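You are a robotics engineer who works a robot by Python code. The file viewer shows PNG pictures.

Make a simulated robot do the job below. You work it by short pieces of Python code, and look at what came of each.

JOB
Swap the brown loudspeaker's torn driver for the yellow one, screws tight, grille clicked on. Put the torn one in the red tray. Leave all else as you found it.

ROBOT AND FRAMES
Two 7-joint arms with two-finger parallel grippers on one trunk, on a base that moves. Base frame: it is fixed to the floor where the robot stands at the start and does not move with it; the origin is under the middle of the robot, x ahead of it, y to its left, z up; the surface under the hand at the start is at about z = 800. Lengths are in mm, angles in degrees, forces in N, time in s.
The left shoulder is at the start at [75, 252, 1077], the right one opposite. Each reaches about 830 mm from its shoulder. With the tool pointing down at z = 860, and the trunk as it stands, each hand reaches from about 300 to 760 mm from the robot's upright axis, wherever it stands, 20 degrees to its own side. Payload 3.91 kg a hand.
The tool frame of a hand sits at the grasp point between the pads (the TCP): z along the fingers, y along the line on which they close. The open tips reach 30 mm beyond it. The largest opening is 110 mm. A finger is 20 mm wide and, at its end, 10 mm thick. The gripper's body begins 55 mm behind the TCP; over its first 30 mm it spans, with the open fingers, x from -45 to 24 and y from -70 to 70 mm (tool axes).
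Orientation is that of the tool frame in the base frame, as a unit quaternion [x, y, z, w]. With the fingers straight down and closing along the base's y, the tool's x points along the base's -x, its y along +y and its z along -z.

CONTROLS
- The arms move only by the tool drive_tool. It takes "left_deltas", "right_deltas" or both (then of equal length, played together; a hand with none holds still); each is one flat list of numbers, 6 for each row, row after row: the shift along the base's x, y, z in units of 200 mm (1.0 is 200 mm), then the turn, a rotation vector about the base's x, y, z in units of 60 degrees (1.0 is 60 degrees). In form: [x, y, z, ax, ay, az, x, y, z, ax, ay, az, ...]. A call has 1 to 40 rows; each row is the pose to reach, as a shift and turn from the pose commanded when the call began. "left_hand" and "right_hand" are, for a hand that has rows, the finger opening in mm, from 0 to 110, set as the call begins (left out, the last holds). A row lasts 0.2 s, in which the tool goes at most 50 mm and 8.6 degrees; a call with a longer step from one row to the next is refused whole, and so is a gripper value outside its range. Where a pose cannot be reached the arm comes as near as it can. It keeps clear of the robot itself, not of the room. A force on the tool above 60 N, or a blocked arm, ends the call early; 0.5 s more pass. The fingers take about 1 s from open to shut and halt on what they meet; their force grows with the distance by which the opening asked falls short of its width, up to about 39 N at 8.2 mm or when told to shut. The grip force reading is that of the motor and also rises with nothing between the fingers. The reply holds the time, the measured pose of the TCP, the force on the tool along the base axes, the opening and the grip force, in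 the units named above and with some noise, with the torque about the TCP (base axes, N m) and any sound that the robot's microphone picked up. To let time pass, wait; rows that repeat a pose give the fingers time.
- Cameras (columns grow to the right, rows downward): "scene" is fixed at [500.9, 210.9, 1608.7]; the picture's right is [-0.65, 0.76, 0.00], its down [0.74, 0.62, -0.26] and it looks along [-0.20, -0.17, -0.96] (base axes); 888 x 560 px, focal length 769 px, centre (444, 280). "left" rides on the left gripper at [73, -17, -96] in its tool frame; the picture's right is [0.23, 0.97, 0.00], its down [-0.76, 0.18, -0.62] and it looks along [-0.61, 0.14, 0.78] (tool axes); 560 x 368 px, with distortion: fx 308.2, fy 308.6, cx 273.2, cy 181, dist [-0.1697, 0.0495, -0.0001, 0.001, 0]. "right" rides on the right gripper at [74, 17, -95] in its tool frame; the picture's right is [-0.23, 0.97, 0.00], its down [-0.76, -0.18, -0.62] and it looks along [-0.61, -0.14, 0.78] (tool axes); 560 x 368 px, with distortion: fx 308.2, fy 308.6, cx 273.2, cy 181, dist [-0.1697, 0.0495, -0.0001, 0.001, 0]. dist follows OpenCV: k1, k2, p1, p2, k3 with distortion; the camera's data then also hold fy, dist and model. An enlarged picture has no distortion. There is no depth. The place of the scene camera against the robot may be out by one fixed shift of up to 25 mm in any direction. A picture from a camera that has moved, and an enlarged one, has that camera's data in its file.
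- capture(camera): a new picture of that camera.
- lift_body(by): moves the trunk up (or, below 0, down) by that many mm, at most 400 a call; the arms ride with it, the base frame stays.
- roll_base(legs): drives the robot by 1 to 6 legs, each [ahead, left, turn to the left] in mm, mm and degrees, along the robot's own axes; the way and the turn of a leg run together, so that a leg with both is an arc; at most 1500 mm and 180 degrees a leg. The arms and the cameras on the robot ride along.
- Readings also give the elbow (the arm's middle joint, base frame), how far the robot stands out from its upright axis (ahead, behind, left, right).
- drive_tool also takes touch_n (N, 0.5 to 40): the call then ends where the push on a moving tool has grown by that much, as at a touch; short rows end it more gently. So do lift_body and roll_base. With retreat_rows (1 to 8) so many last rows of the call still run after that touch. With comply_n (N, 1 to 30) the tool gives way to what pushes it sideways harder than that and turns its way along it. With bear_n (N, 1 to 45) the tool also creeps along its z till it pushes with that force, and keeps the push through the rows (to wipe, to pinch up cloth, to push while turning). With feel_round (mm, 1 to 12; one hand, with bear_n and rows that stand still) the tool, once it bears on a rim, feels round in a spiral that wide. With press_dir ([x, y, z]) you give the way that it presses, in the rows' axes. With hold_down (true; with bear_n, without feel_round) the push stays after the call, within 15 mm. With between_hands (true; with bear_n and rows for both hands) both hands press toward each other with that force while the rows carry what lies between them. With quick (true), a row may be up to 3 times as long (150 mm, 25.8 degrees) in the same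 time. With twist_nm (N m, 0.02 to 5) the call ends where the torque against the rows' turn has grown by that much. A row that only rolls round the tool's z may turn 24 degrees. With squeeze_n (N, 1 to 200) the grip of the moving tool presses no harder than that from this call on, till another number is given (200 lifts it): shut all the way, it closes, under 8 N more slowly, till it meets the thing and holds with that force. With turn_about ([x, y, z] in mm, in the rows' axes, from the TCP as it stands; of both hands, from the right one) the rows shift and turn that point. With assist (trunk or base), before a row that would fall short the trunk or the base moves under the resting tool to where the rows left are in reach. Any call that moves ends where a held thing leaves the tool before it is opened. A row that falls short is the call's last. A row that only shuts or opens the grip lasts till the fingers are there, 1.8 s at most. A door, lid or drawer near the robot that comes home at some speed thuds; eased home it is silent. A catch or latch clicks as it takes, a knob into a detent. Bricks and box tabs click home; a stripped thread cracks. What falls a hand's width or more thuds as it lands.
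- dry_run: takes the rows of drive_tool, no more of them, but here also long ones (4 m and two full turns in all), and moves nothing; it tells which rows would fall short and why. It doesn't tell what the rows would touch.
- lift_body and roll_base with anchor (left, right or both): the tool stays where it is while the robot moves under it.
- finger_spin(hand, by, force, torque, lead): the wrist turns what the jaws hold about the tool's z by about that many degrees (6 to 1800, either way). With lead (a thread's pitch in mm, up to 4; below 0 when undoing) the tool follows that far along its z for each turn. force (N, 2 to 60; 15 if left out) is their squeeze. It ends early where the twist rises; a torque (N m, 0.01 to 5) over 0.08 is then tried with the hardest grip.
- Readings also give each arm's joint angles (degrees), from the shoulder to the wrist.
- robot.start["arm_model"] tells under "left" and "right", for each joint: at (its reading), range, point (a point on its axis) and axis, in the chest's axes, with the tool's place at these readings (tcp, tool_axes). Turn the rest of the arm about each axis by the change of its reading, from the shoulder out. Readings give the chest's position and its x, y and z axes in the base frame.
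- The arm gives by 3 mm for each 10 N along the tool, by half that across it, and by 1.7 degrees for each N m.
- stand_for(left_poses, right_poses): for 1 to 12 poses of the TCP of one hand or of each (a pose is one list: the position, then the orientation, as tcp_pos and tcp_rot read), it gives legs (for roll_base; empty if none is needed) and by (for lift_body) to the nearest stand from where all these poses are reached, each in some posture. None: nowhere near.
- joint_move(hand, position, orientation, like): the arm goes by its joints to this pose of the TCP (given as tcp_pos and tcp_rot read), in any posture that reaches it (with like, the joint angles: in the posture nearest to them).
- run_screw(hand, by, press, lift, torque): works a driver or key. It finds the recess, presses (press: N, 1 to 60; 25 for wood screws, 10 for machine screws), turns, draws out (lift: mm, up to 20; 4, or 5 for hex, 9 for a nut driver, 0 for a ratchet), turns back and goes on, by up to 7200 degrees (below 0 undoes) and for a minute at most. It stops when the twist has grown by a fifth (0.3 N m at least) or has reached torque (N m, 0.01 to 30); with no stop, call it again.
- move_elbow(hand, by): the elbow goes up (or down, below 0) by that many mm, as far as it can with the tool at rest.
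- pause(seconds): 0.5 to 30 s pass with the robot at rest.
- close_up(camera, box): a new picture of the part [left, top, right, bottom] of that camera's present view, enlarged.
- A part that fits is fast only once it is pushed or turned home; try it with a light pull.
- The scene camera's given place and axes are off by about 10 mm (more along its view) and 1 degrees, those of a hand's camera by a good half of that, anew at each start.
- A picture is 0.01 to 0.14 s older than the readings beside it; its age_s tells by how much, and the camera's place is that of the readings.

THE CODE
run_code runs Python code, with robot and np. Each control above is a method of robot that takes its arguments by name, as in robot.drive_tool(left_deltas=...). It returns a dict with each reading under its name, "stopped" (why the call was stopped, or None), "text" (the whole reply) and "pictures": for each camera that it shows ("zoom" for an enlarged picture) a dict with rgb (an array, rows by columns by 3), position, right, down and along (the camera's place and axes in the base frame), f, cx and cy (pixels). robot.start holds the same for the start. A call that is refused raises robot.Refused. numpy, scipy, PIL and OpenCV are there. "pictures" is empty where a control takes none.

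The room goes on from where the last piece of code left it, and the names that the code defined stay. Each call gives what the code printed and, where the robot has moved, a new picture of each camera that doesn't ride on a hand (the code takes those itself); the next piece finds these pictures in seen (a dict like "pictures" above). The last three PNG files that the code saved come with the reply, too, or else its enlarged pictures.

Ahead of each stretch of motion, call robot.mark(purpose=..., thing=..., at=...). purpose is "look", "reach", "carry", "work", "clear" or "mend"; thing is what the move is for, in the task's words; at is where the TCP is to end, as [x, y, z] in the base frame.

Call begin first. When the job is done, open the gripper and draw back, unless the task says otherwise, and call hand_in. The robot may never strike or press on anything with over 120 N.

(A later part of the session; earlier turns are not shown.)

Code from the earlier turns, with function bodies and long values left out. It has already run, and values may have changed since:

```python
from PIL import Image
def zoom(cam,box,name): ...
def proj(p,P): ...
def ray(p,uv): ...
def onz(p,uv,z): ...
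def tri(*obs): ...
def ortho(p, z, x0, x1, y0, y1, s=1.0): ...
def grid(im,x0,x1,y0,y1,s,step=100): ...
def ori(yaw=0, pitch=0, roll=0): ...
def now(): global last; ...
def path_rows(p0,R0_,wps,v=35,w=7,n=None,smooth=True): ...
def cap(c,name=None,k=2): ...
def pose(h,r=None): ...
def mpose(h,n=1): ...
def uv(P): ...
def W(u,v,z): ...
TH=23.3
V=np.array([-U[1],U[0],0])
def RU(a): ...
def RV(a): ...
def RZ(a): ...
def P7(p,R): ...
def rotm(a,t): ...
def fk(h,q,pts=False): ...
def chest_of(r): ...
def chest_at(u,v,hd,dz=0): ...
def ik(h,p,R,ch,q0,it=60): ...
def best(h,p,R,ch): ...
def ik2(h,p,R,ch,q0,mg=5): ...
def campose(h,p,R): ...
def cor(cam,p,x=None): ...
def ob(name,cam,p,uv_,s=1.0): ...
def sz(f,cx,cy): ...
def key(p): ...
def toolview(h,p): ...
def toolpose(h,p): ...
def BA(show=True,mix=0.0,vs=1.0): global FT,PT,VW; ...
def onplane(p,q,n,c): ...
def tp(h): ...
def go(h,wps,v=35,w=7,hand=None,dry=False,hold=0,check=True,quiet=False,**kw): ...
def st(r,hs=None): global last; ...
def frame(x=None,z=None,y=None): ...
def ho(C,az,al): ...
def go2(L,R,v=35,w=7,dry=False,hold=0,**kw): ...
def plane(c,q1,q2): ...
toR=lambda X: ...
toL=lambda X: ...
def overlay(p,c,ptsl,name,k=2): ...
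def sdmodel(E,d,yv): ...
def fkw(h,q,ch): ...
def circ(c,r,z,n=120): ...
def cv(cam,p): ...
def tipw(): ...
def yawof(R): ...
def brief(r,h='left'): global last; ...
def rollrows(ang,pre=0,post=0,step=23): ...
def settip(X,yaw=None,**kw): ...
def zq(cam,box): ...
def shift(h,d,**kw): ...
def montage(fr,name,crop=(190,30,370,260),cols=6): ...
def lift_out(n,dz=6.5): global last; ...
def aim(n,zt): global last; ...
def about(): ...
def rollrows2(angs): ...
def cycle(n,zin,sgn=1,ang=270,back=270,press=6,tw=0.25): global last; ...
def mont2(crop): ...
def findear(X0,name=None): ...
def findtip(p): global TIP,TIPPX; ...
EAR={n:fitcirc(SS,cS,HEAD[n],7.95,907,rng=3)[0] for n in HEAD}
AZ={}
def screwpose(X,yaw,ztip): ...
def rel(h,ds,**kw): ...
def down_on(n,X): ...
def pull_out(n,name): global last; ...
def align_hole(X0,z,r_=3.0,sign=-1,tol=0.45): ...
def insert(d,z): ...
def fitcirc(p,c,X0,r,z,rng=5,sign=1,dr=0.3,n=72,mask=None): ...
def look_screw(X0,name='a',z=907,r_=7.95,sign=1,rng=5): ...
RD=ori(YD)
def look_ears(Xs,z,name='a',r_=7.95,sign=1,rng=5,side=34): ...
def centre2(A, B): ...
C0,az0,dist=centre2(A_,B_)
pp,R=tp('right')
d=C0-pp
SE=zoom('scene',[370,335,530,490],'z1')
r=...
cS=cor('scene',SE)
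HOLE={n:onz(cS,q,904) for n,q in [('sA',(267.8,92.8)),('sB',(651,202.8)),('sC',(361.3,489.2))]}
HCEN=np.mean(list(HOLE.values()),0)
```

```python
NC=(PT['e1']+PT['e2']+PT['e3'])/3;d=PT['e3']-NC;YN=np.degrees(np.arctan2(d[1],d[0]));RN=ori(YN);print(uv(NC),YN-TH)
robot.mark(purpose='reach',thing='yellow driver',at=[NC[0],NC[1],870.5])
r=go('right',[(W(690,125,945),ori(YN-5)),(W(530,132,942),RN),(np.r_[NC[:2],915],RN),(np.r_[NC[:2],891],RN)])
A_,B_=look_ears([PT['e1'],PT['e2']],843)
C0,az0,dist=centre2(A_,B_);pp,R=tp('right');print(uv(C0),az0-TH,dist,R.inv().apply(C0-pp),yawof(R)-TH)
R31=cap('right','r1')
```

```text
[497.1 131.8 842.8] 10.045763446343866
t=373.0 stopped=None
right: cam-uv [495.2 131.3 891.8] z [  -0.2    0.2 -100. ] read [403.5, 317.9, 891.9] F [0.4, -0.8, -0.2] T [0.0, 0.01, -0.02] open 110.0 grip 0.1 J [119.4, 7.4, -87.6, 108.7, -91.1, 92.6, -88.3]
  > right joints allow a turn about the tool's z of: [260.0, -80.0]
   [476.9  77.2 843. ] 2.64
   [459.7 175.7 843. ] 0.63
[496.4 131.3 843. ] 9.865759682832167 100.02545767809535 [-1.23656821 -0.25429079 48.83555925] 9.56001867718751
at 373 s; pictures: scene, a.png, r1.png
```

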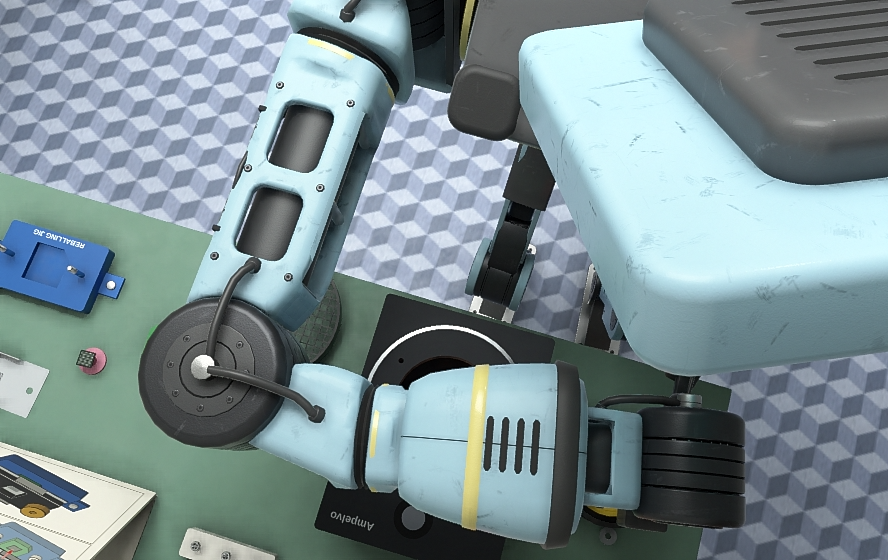

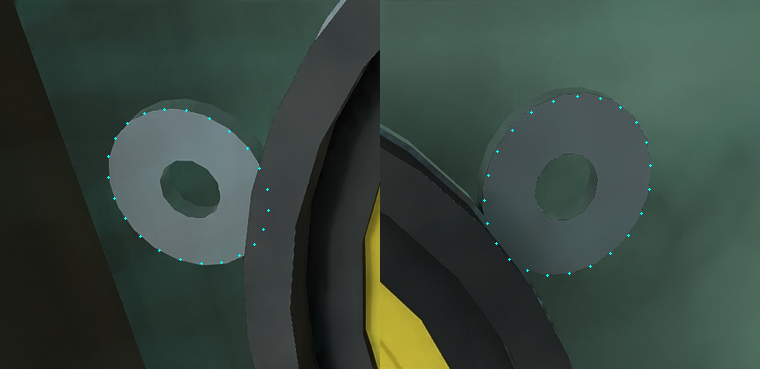

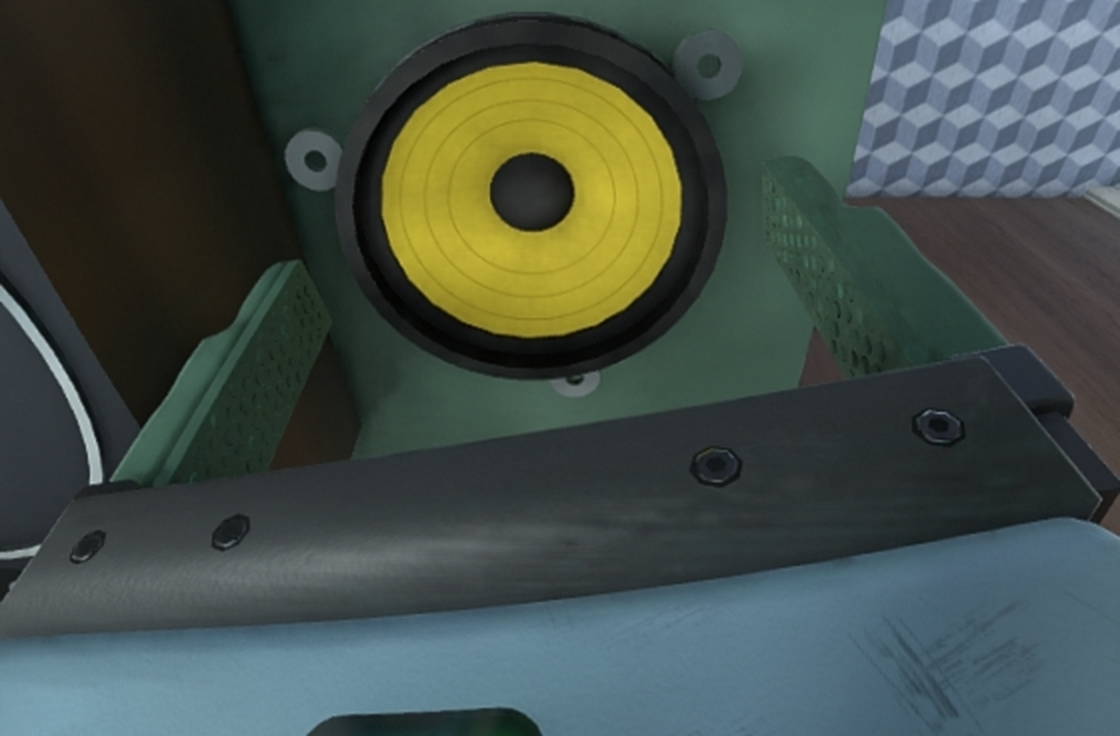

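```python
d=R.apply([-0.3,0,0]);d[2]=0
r=rel('right',[d+[0,0,-z] for z in (4,9,14,17,18.6)],touch_n=3)
r=robot.drive_tool(right_deltas=[0]*6,right_hand=0);st(r,'right')
if 94<r['right_opening']<103:
    robot.mark(purpose='carry',thing='yellow driver',at=[HCEN[0],HCEN[1],935.5])
    pp,R=tp('right')
    r=go('right',[(pp+[0,0,40]+3*V,RN),(np.r_[pp[:2],998],RD)],v=25)
    R32=cap('right','r1')
    if r['right_opening']>94 and not r['stopped']:
        r=robot.roll_base(legs=[[-54,-120,0]]);st(r);print(uv(np.r_[r['robot x, y, heading'][:2],0]),r['robot x, y, heading'])
        r=go('right',[(np.r_[HCEN[:2],992],RD)],v=20)
        R33=cap('right','r2')
```

```text
t=374.3 stopped=None
right: cam-uv [497.1 130.8 871.9] z [  -0.     0.2 -100. ] read [405.8, 316.8, 873.4] F [-0.4, -0.8, 0.4] T [-0.04, -0.05, -0.03] open 110.0 grip 0.0 J [117.7, 7.6, -89.3, 108.5, -93.3, 91.3, -88.7]
  > right joints allow a turn about the tool's z of: [260.0, -80.0]
t=375.3 stopped=None
right: cam-uv [496.2 130.8 872.4] z [  -0.1   -0.2 -100. ] read [405.7, 317.1, 873.4] F [1.5, -0.2, -0.4] T [0.04, 0.03, -0.02] open 99.3 grip 39.2 J [117.7, 7.5, -89.3, 108.4, -93.2, 91.3, -89.1]
  > right joints allow a turn about the tool's z of: [260.0, -80.0]
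t=377.1 stopped=None
right: cam-uv [496.8 130.9 998.9] z [   0.3   -0.1 -100. ] read [405.4, 317.5, 999.3] F [-0.2, 0.5, -4.4] T [-0.07, -0.03, 0.03] open 99.3 grip 38.8 J [129.5, 6.5, -78.2, 105.0, -78.8, 100.1, -80.2]
  > right joints allow a turn about the tool's z of: [270.0, -90.0]
t=379.2 stopped=None
left: cam-uv [ 469.8  231.  1113.5] z [   0.    -0.4 -100. ] read [339.3, 397.2, 1115.4] F [-0.1, 0.3, -1.3] T [0.01, 0.01, -0.01] open 29.1 grip 39.4 J [152.8, 54.7, -86.1, 113.6, 120.0, -108.6, 92.5]
right: cam-uv [443.1  12.1 997.9] z [   0.2   -0.1 -100. ] read [402.3, 188.0, 997.6] F [-0.9, 0.2, -3.4] T [0.0, 0.02, 0.0] open 99.3 grip 38.8 J [129.4, 6.4, -78.3, 105.0, -78.9, 100.1, -80.2]
[ 60.6 -27.    0. ] [66.3, -0.8, 23.5]
t=380.6 stopped=None
right: cam-uv [487.6 -34.9 992.6] z [   0.1   -0.  -100. ] read [463.3, 162.9, 993.4] F [0.3, -0.2, -3.5] T [0.04, 0.01, 0.01] open 99.3 grip 38.6 J [130.6, 14.9, -81.7, 104.3, -78.7, 98.1, -89.8]
  > right joints allow a turn about the tool's z of: [280.0, -80.0]
at 381 s; pictures: scene, r1.png, r2.png
```

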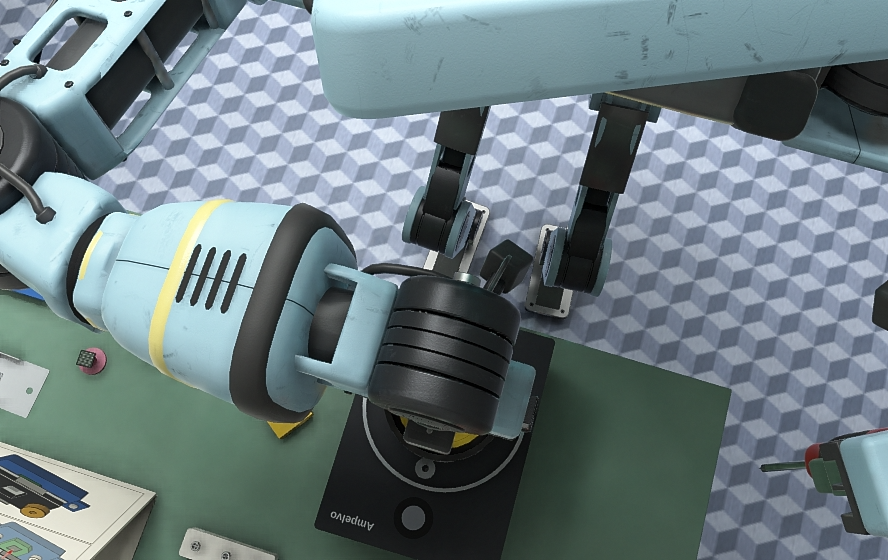

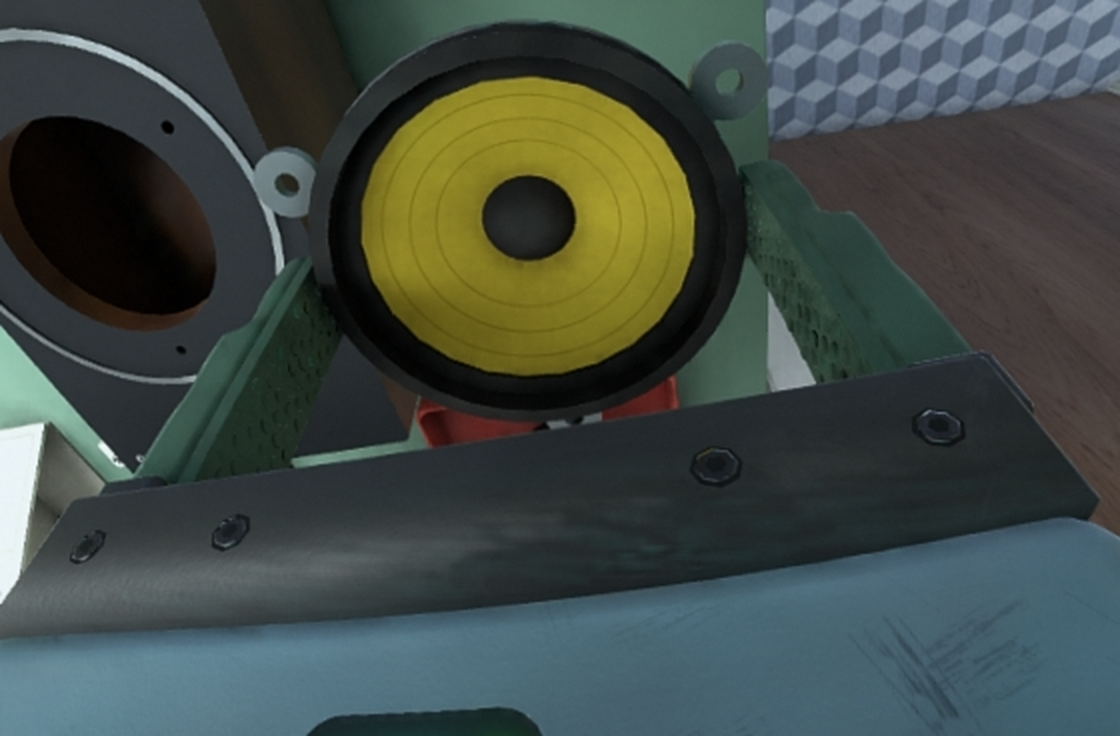

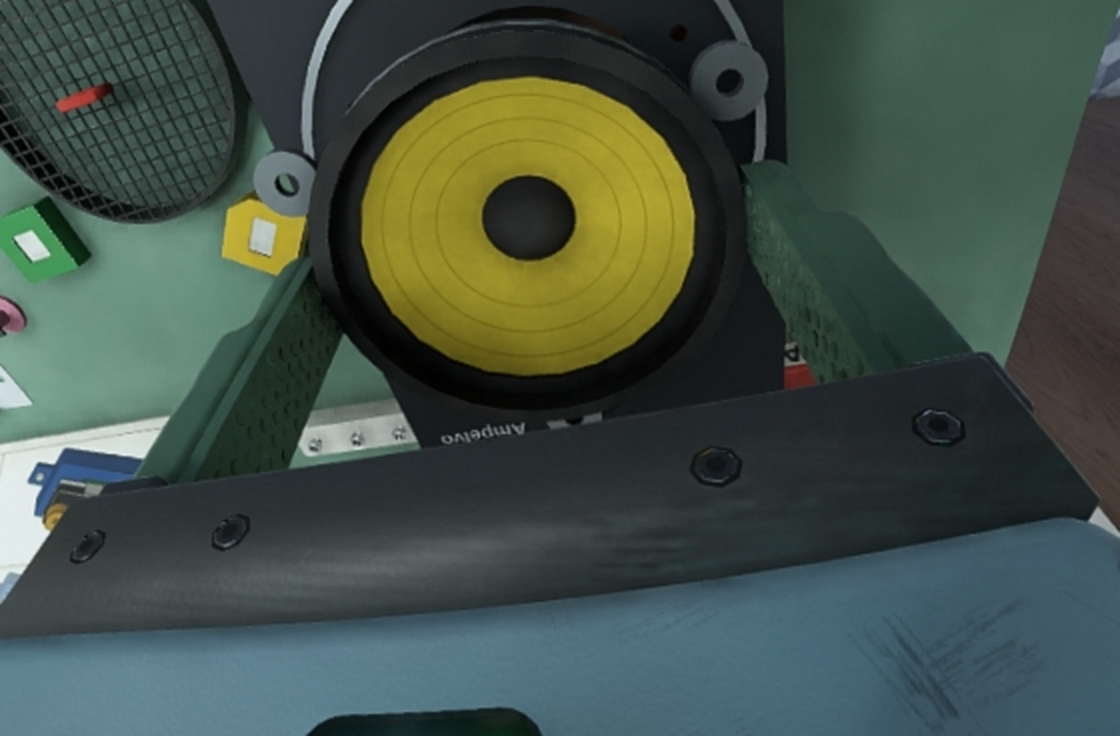

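```python
pp,R=tp('right')
zE=pp[2]-27.8
A_,B_=look_ears([pp+R.apply([29,-49.4,27.8]),pp+R.apply([29,49.4,27.8])],zE)
o=cor('right',cap('right'))['position'];k=98.75/np.linalg.norm(A_-B_)
EA,EB=[R.inv().apply(o+(X-o)*k-pp) for X in (A_,B_)];print(EA,EB)
C0,az0,dist=centre2(pp+R.apply(EA),pp+R.apply(EB));print(uv(C0),az0-TH)
d=HCEN-C0;d[2]=0;print(uv(d))
r=rel('right',[d+[0,0,-z] for z in (5,10,15,20,25,29)],touch_n=3)
pp,R=tp('right')
HA_,HB_=look_ears([HOLE['sA'],HOLE['sB']],904,'b',r_=2.55,sign=-1,rng=3)
print(R.inv().apply(HA_-pp),R.inv().apply(HB_-pp))
```

```text
[458.9 -84.7 964.8] 1.55
   [457.9  14.  964.8] 2.27
[ 29.20181623 -49.45281942  27.76588442] [29.1601249  49.29715946 27.71655622]
[486.9 -35.1 964.8] 0.6058143284535653
[ 1.8 -0.   0. ]
t=382.1 stopped=None
right: cam-uv [489.7 -34.7 962.8] z [   0.1   -0.3 -100. ] read [464.6, 163.0, 964.2] F [0.6, 0.1, -3.9] T [-0.03, -0.02, -0.02] open 99.3 grip 39.1 J [127.9, 15.1, -83.8, 105.3, -81.8, 96.1, -89.6]
  > right joints allow a turn about the tool's z of: [280.0, -80.0]
   [459.7 -85.  904. ] 3.5
   [458.7  13.3 904. ] 1.66
[ 30.59222424 -49.82749736  58.92584711] [30.60109121 48.50533975 58.67811035]
at 382 s; pictures: scene, a.png, b.png
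```

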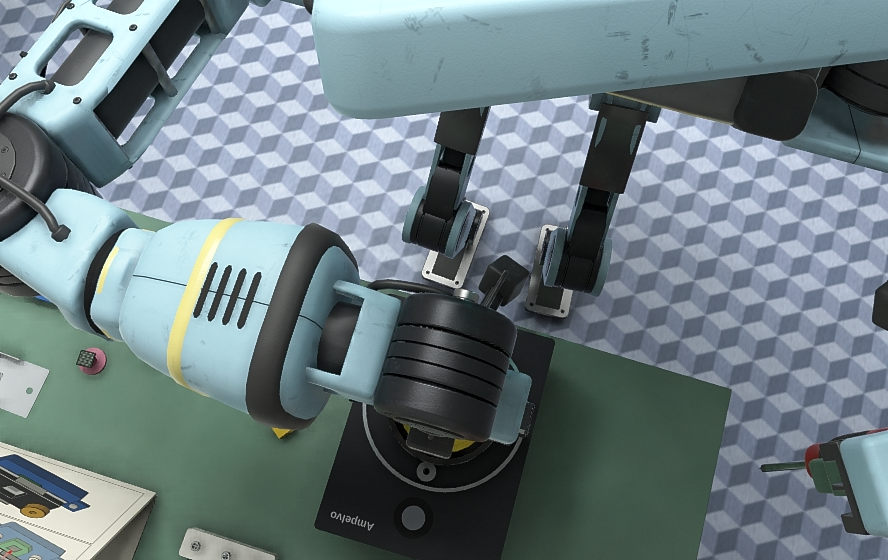

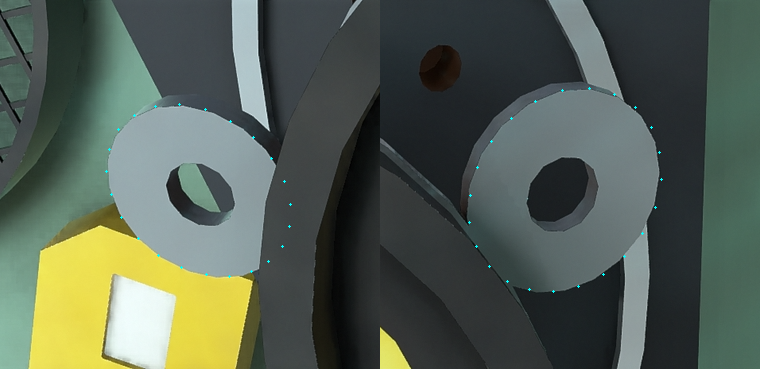

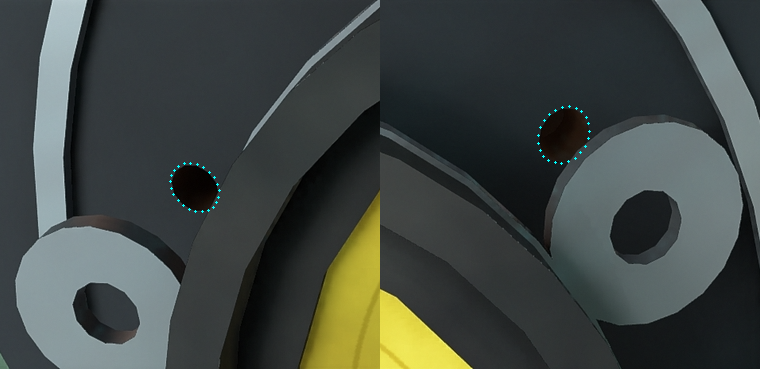

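```python
d=R.apply([1.15,-0.6,28]);d[2]=0
r=rel('right',[d+[0,0,-z] for z in (4,9,14,19,22,24,25.5,27,28.5,30,31.5)],touch_n=3.5)
pp,R=tp('right')
A_,B_=look_ears([HOLE['sA'],HOLE['sB']],907,'b',side=22)
SCz=zoom('scene',[407,452,447,488],'z3')
```

```text
t=384.9 stopped=stopped in row 11 (right hand): the force on the tool changed by as much as was asked; the commanded pose now lies on the row's line, as far along as the tool got
right: cam-uv [489.3 -35.8 935.6] z [   0.2    0.1 -100. ] read [462.8, 162.0, 936.2] F [0.4, 0.4, -3.1] T [0.05, 0.02, -0.05] open 99.3 grip 39.3 J [125.3, 15.6, -85.7, 106.6, -84.9, 94.1, -89.2]
  > right joints allow a turn about the tool's z of: [260.0, -80.0]
   [461.  -86.1 907. ] 3.18
   [459.9  13.5 907. ] 3.18
z3 (560, 888, 3) {'position': array([ 500.9,  210.9, 1608.7]), 'right': array([-0.6464,  0.763 ,  0.    ]), 'down': array([ 0.7359,  0.6234, -0.2642]), 'along': array([-0.2016, -0.1708, -0.9645]), 'f': 11966.8, 'cx': 708.4, 'cy': -2675.6, 'age_s': 0.092}
at 385 s; pictures: scene, b.png, z3.png
```

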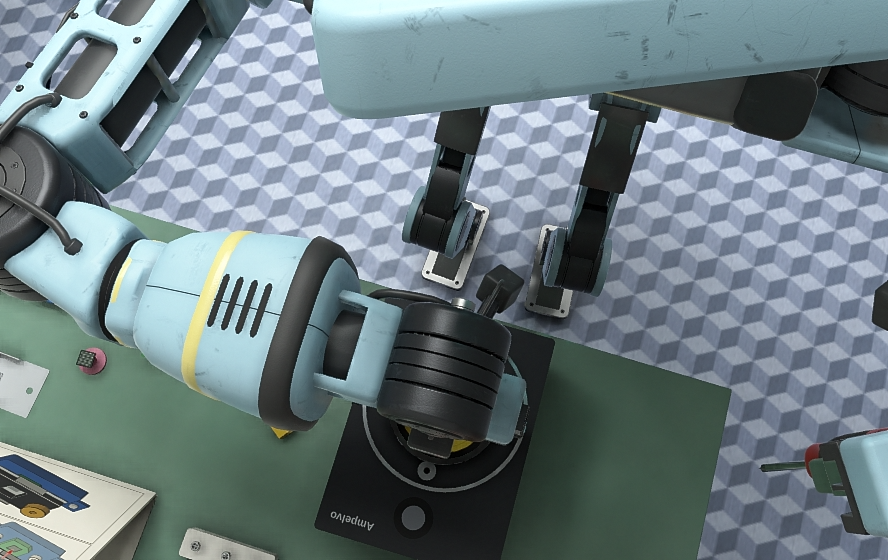

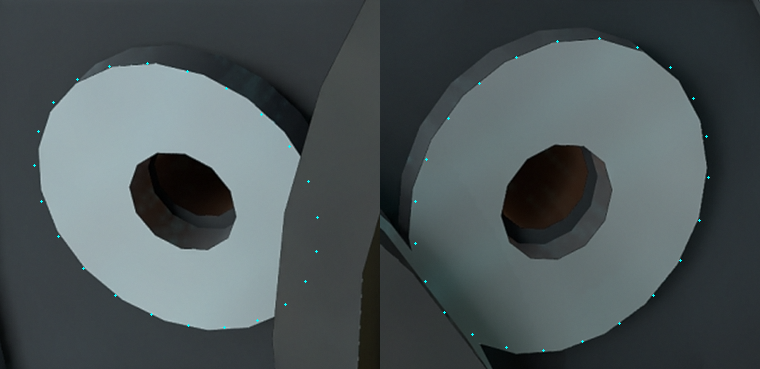

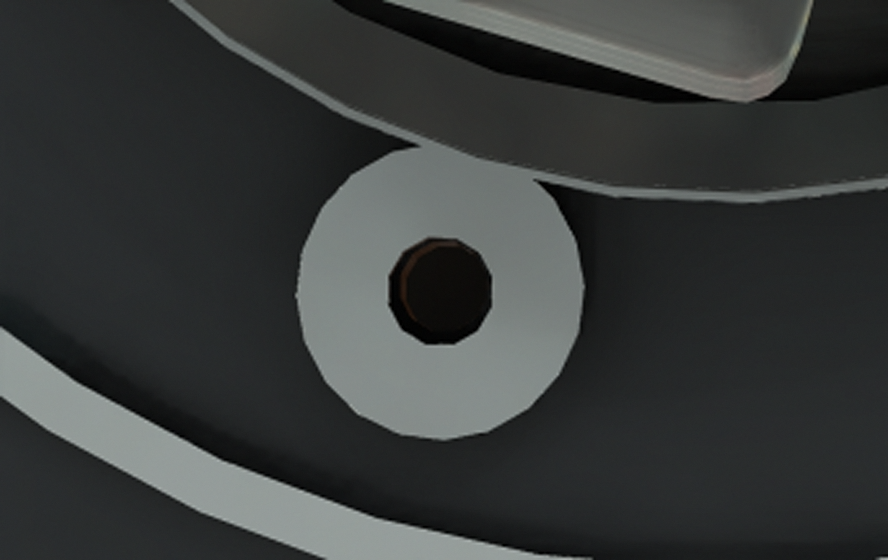

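```python
robot.mark(purpose='clear',thing='yellow driver',at=(pp+[0,0,35]).tolist())
r=rel('right',[[0,0,-1.0]])
r=robot.drive_tool(right_deltas=[0]*6,right_hand=110);last=r
r=rel('right',[[0,0,8],[0,0,22],[0,0,38]])
A_,B_=look_ears([HOLE['sA'],HOLE['sB']],907,'b',side=18)
YR=TH-80
ps=screwpose(PT['hole2'],YR,829)
robot.mark(purpose='reach',thing='far screw',at=(ps[0]-[0,0,13]).tolist())
r=go('right',[(W(630,-150,972),ori(YR+25)),(W(668,-190,925),ori(YR+5)),(ps[0]+[0,0,20],ps[1]),ps],w=8,hand=18)
SN=[zq('scene',b) for b in ([381,342,421,378],[487,373,527,409],[407,452,447,488])]
Image.fromarray(np.hstack([(255*(p['rgb'][110:450,274:614]/255.)**0.6).astype('u1') for p in SN])).save('c.png')
X,p_,c_=look_screw(PT['hole2'],'a',z=822.6,r_=3.6,sign=-1,rng=4)
```

```text
t=385.3 stopped=None
right: cam-uv [489.4 -35.8 935.6] z [   0.2    0.2 -100. ] read [462.8, 162.0, 936.1] F [-0.8, -0.9, -0.9] T [0.13, -0.06, 0.01] open 99.3 grip 38.6 J [125.2, 15.6, -85.7, 106.6, -84.9, 94.1, -89.3]
  > right joints allow a turn about the tool's z of: [260.0, -80.0]
t=387.0 stopped=None
right: cam-uv [488.8 -36.6 972. ] z [   0.2    0.3 -100. ] read [464.3, 161.0, 973.8] F [-0.2, 0.3, -1.0] T [-0.02, 0.02, -0.03] open 110.1 grip 0.1 J [128.3, 15.3, -82.5, 105.3, -81.1, 97.1, -89.6]
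  > right joints allow a turn about the tool's z of: [280.0, -80.0]
   [459.9 -85.3 907. ] 3.29
   [458.7  13.1 907. ] 3.23
t=390.0 stopped=None
right: cam-uv [ 676.4 -200.2  859.2] z [  -0.4    0.2 -100. ] read [702.6, 83.7, 859.3] F [-0.3, 0.1, 0.3] T [0.03, 0.02, 0.01] open 18.1 grip 0.1 J [118.3, 27.1, -90.5, 74.5, -91.7, 87.8, -52.6]
  > right joints allow a turn about the tool's z of: [220.0, -120.0]
seen [ 674.8 -195.4  822.6] 1.51 in tool [ 4.9 -0.6 36.6]
at 390 s; pictures: scene, b.png, c.png, a.png
```

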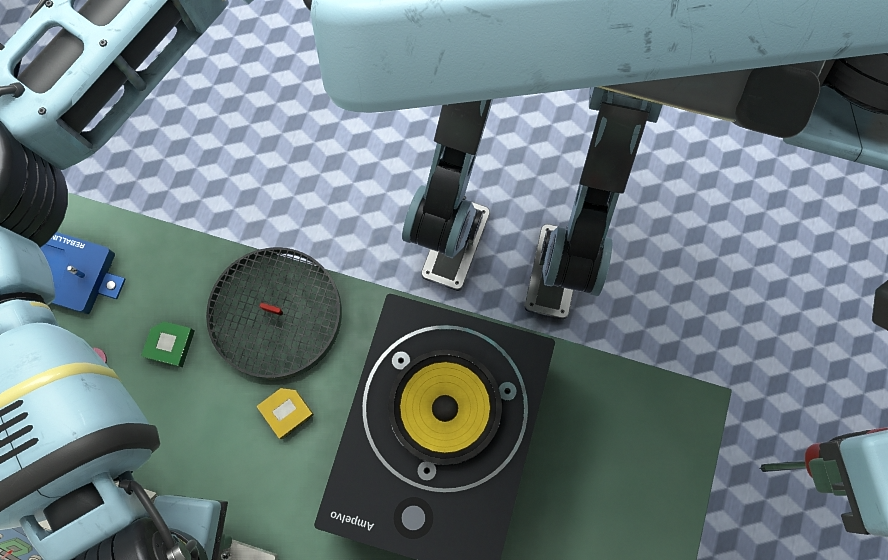

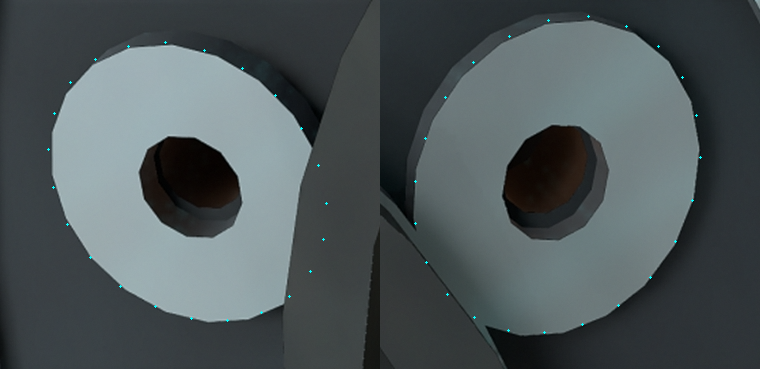

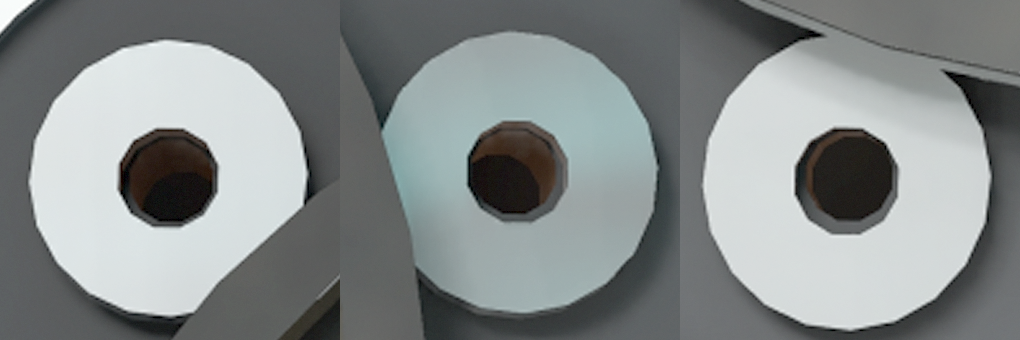

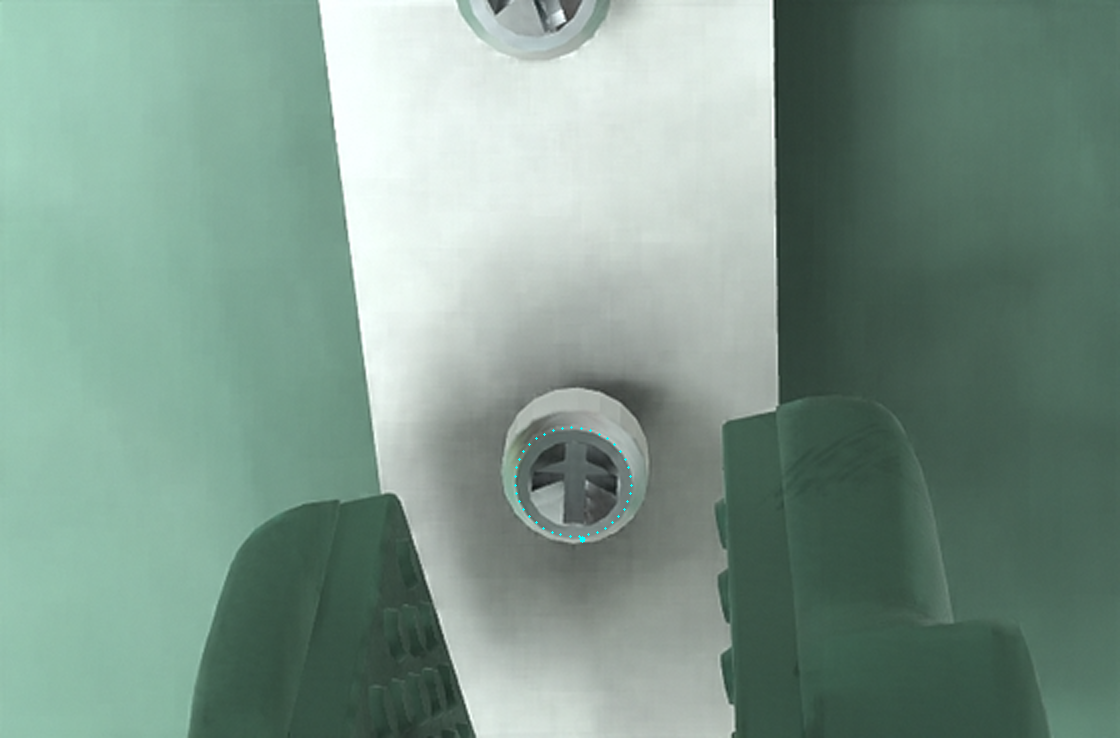

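```python
def pick_rack(n,X):
    global last
    pp,R=tp('right');d=X-(pp+R.apply([4.9,0.2,23.3]));dz=d[2];d[2]=0
    r=rel('right',[d+[0,0,dz*f] for f in (.25,.55,.8,1)],touch_n=2.5)
    X,p_,c_=look_screw(X,'a',z=822.6,r_=3.6,sign=-1,rng=3);pp,R=tp('right');t=R.inv().apply(X-pp)
    if abs(t[1]-0.2)>0.9 or abs(t[0]-4.9)>0.9 or not 22.3<t[2]<24.2:
        r=rel('right',[0.8*(X-(pp+R.apply([4.9,0.2,23.3])))]);X,p_,c_=look_screw(X,'a',z=822.6,r_=3.6,sign=-1,rng=3)
    r=robot.drive_tool(right_deltas=[0]*6,right_hand=0,squeeze_n=15);st(r,'right')
    assert 6<r['right_opening']<11
def to_ear(n,name,via):
    ps=screwpose(HOLE[n],AZ[n]+12,922)
    robot.mark(purpose='carry',thing=name,at=(ps[0]-[0,0,14]).tolist())
    r=rel('right',[[0,0,z] for z in (3,7,13,22)],touch_n=4)
    assert r['right_opening']>6 and not r['stopped']
    r=go('right',via+[(ps[0]+[0,0,18],ps[1]),ps],w=8)
    return look_screw(HOLE[n],'b',r_=2.9,sign=-1,rng=4)
pick_rack('hole2',X)
X,p_,c_=to_ear('sC','far screw',[(W(665,-190,945),ori(YR+15)),(W(625,-145,975),ori(YR+45))])
```

```text
t=391.2 stopped=None
right: cam-uv [ 675.5 -199.8  846.7] z [  -0.4    0.1 -100. ] read [700.0, 84.4, 847.7] F [-0.3, -0.1, -0.1] T [-0.02, -0.01, -0.02] open 18.1 grip 0.1 J [117.2, 27.1, -90.9, 74.5, -92.5, 86.6, -52.6]
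  > right joints allow a turn about the tool's z of: [220.0, -120.0]
seen [ 674.2 -194.8  822.6] 1.07 in tool [ 5.2 -0.2 24.1]
t=392.2 stopped=None
right: cam-uv [ 675.6 -199.9  846.5] z [  -0.4    0.1 -100. ] read [700.1, 84.4, 847.5] F [0.7, 0.1, -0.1] T [0.0, -0.01, -0.01] open 8.0 grip 16.7 J [117.1, 27.1, -90.9, 74.5, -92.5, 86.6, -52.6]
  > right joints allow a turn about the tool's z of: [220.0, -120.0]
t=393.6 stopped=None
right: cam-uv [ 676.1 -200.3  867.6] z [  -0.3    0.3 -100. ] read [700.3, 83.4, 868.4] F [0.1, -0.8, 0.8] T [-0.02, 0.04, -0.02] open 7.9 grip 16.4 J [118.9, 27.3, -90.0, 74.9, -91.5, 88.6, -52.4]
  > right joints allow a turn about the tool's z of: [220.0, -120.0]
t=396.8 stopped=None
right: cam-uv [548.9 -34.2 951.8] z [   0.1   -0.1 -100. ] read [520.4, 187.0, 952.5] F [0.6, -0.6, 0.1] T [0.02, 0.0, 0.0] open 7.9 grip 16.1 J [126.4, 13.3, -85.1, 93.0, -84.9, 95.9, -112.6]
  > right joints allow a turn about the tool's z of: [310.0, -60.0]
seen [544.2 -34.9 907. ] 3.27 in tool [ 4.8  0.4 44.8]
at 397 s; pictures: scene, a.png, b.png
```

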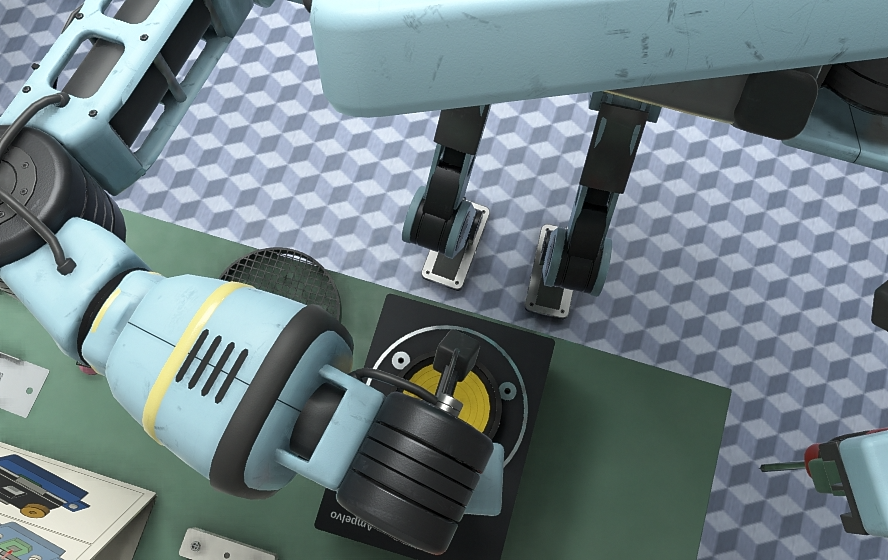

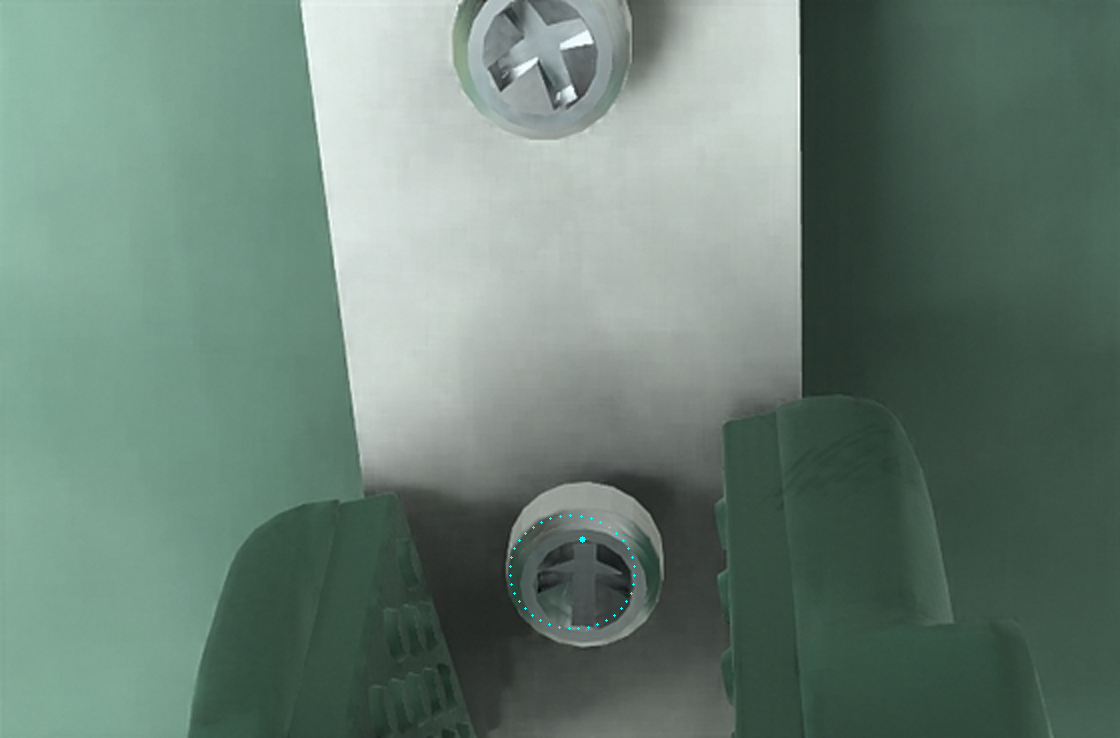

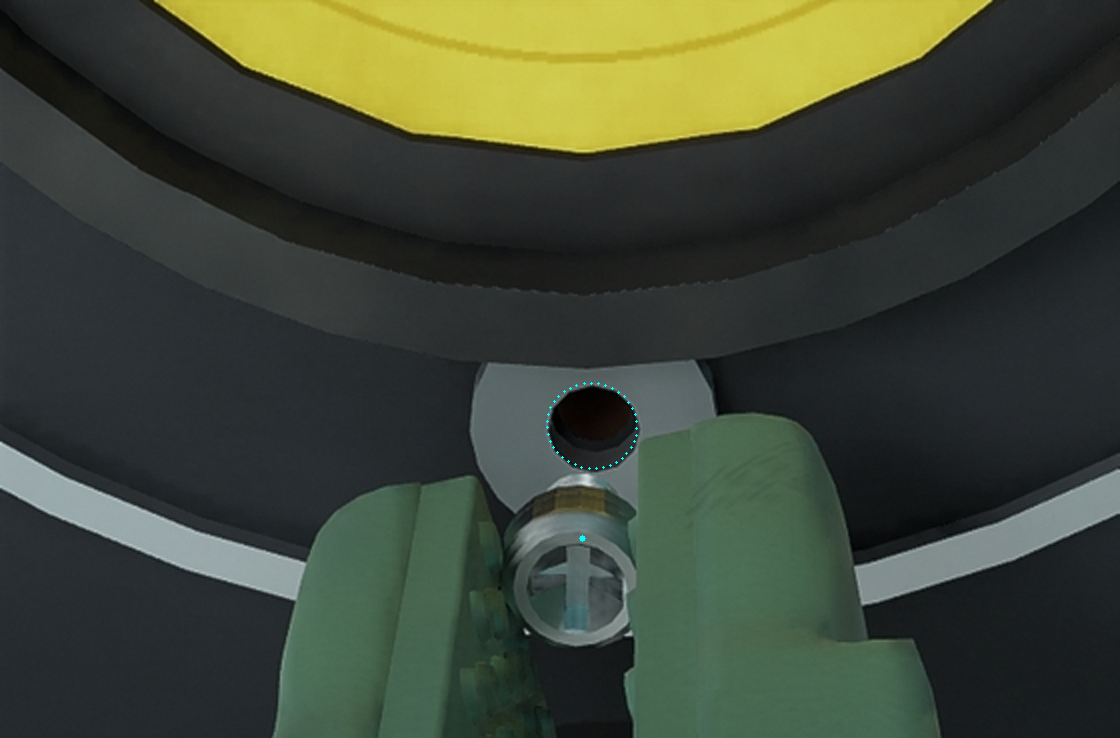

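```python
SCR=np.array([4.45,0.5,34.0])
def align_ear(n,X):
    pp,R=tp('right');d=X-(pp+R.apply(SCR))
    rel('right',[np.r_[d[:2],(d[2]+2.5)*f] for f in (.5,1)],touch_n=2)
    for k in range(3):
        X,p_,c_=look_screw(HOLE[n],'a',r_=2.9,sign=-1,rng=3.5);pp,R=tp('right');d=X-(pp+R.apply(SCR));print('   off',uv(d))
        if np.linalg.norm(d[:2])<0.75 or k==2: return d
        rel('right',[np.r_[0.7*d[:2],min(0,d[2]+1.5)]])
d=align_ear('sC',X)
if np.linalg.norm(d[:2])<0.8:
    h=insert(d,907)
    X,p_,c_=look_screw(HOLE['sC'],'b',r_=2.9,sign=-1,rng=1)
```

```text
t=397.7 stopped=None
right: cam-uv [549.3 -32.9 943.2] z [   0.3   -0.2 -100. ] read [517.6, 188.3, 943.9] F [0.3, -0.2, -0.8] T [0.02, -0.04, -0.01] open 7.9 grip 15.7 J [125.6, 13.4, -85.7, 93.2, -85.6, 95.2, -112.4]
  > right joints allow a turn about the tool's z of: [310.0, -60.0]
seen [544.5 -34.3 907. ] 2.34 in tool [ 5.  -0.2 36.2]
   off [-0.4 -0.8 -2.2]
t=398.3 stopped=None
right: cam-uv [549.1 -34.2 944.1] z [   0.1   -0.1 -100. ] read [519.9, 188.4, 943.2] F [0.3, 0.4, 0.2] T [-0.01, -0.01, -0.01] open 7.9 grip 16.0 J [125.6, 13.5, -85.6, 93.4, -85.7, 95.2, -112.4]
  > right joints allow a turn about the tool's z of: [310.0, -60.0]
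seen [545.5 -34.5 907. ] 1.11 in tool [ 3.5  0.5 37.1]
   off [ 0.9  0.2 -3.1]
t=398.8 stopped=None
right: cam-uv [549.4 -33.7 941.1] z [   0.2   -0.2 -100. ] read [519.4, 188.5, 942.6] F [-0.3, -0.6, -0.7] T [0.0, -0.01, 0.0] open 7.9 grip 16.6 J [125.4, 13.4, -85.8, 93.2, -85.8, 95.1, -112.5]
  > right joints allow a turn about the tool's z of: [310.0, -60.0]
seen [544.1 -34.6 907. ] 1.72 in tool [ 5.4  0.3 34.1]
   off [-0.8 -0.4 -0.1]
at 399 s; pictures: scene, a.png
```

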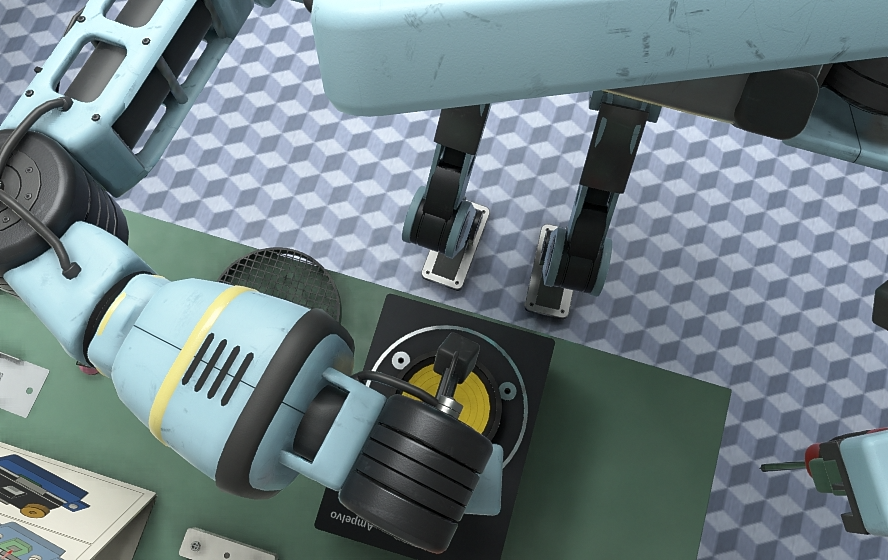

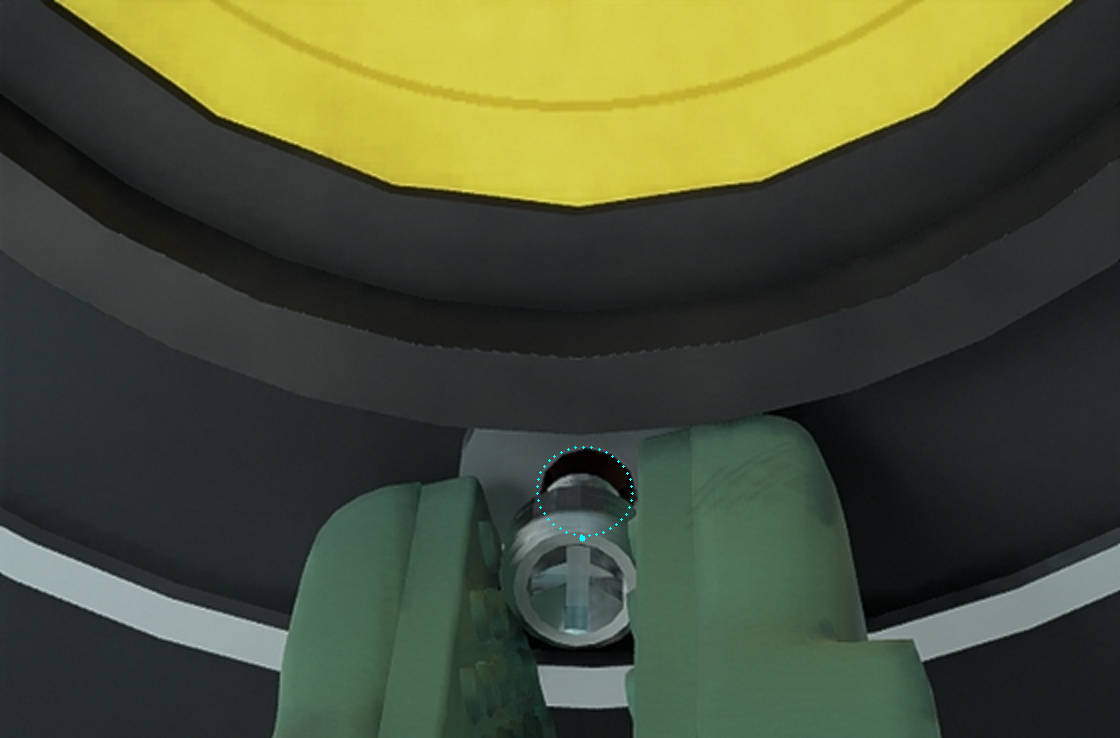

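```python
h=insert(W(-0.6,-0.3,-1),907)
X,p_,c_=look_screw(HOLE['sC'],'b',r_=2.9,sign=-1,rng=1)
```

```text
t=400.1 stopped=stopped in row 4 (right hand): the force on the tool changed by as much as was asked; the commanded pose now lies on the row's line, as far along as the tool got
right: cam-uv [549.1 -33.6 939.7] z [   0.1   -0.1 -100. ] read [518.2, 187.4, 940.1] F [0.4, -0.6, 0.4] T [-0.02, -0.02, -0.04] open 7.9 grip 15.7 J [125.2, 13.5, -85.9, 93.5, -86.1, 94.9, -112.3]
  > right joints allow a turn about the tool's z of: [310.0, -60.0]
fingertips above surface 2.7
seen [545.6 -33.  907. ] 0.07 in tool [ 3.3  1.5 32.7]
at 400 s; pictures: scene, b.png
```

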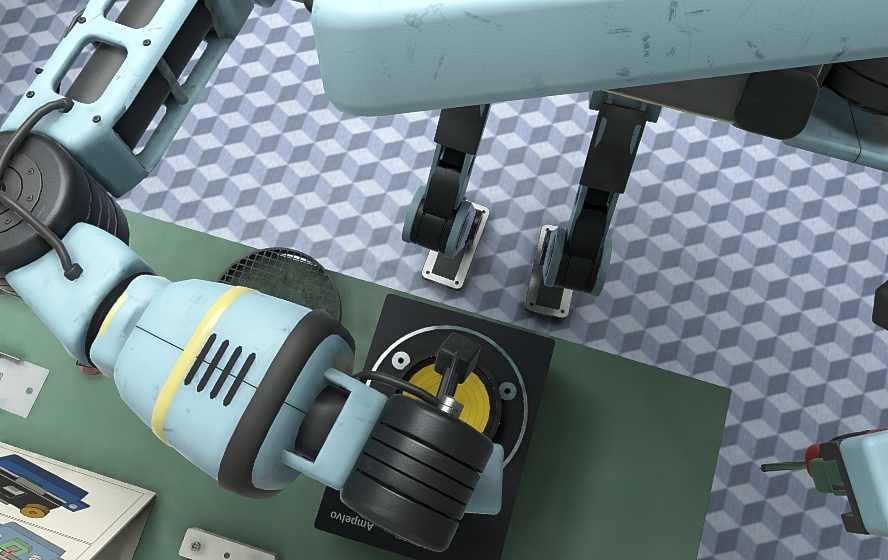

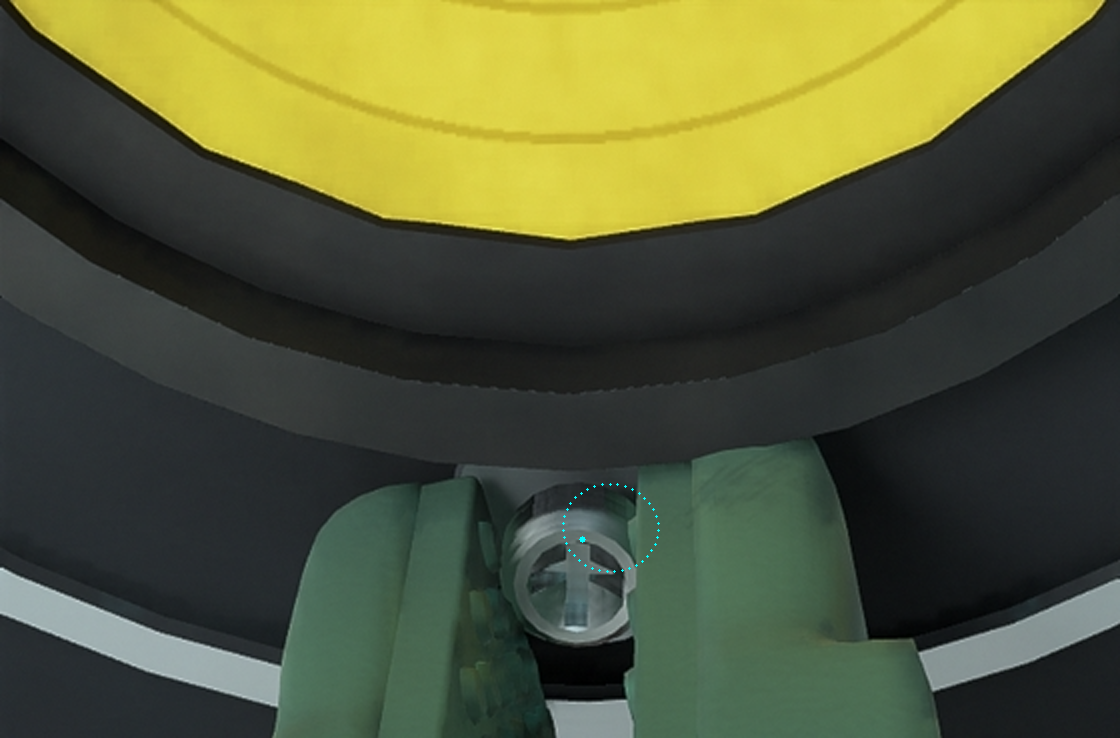

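```python
def start_thread(n,name):
    global last
    pp,R=tp('right');ab=[float(x) for x in R.apply([SCR[0],0.3,25])]
    robot.mark(purpose='work',thing=name,at=pp.tolist())
    rows=[]
    for z,a_ in [(-0.7,0),(-0.9,-6),(-1,-13),(-1,-20),(-1,-24)]: rows+=[0,0,z/200,0,0,a_/60]
    r=robot.drive_tool(right_deltas=rows,turn_about=ab);st(r,'right')
    look_screw(HOLE[n],'a',rng=2)
    robot.mark(purpose='clear',thing=name,at=(pp+[0,0,25]).tolist())
    r=robot.drive_tool(right_deltas=[0,0,1.2/200,0,0,0],right_hand=16);last=r
    r=rel('right',[[0,0,6],[0,0,15],[0,0,25]])
    look_screw(HOLE[n],'b',rng=3)
start_thread('sC','far screw')
```

```text
t=401.4 stopped=None
right: cam-uv [549.  -36.6 939.3] z [  -0.1    0.3 -100. ] read [518.8, 186.1, 940.8] F [-1.9, 1.1, 2.0] T [0.0, 0.0, 0.0] open 7.9 grip 16.6 J [125.2, 13.9, -86.0, 93.8, -85.9, 94.6, -88.8]
  > right joints allow a turn about the tool's z of: [260.0, -80.0]
seen [543.7 -35.4 907. ] 0.14 in tool [ 5.3  0.  32.4]
t=403.2 stopped=None
right: cam-uv [549.2 -37.7 964.5] z [   0.     0.3 -100. ] read [520.5, 186.1, 964.9] F [-0.6, -0.6, 0.0] T [-0.01, -0.01, 0.01] open 16.2 grip 0.0 J [127.3, 13.7, -84.2, 92.9, -83.8, 96.7, -89.1]
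  > right joints allow a turn about the tool's z of: [280.0, -80.0]
seen [545.5 -36.8 907. ] 2.97 in tool [ 3.7  0.  57.5]
at 403 s; pictures: scene, a.png, b.png
```

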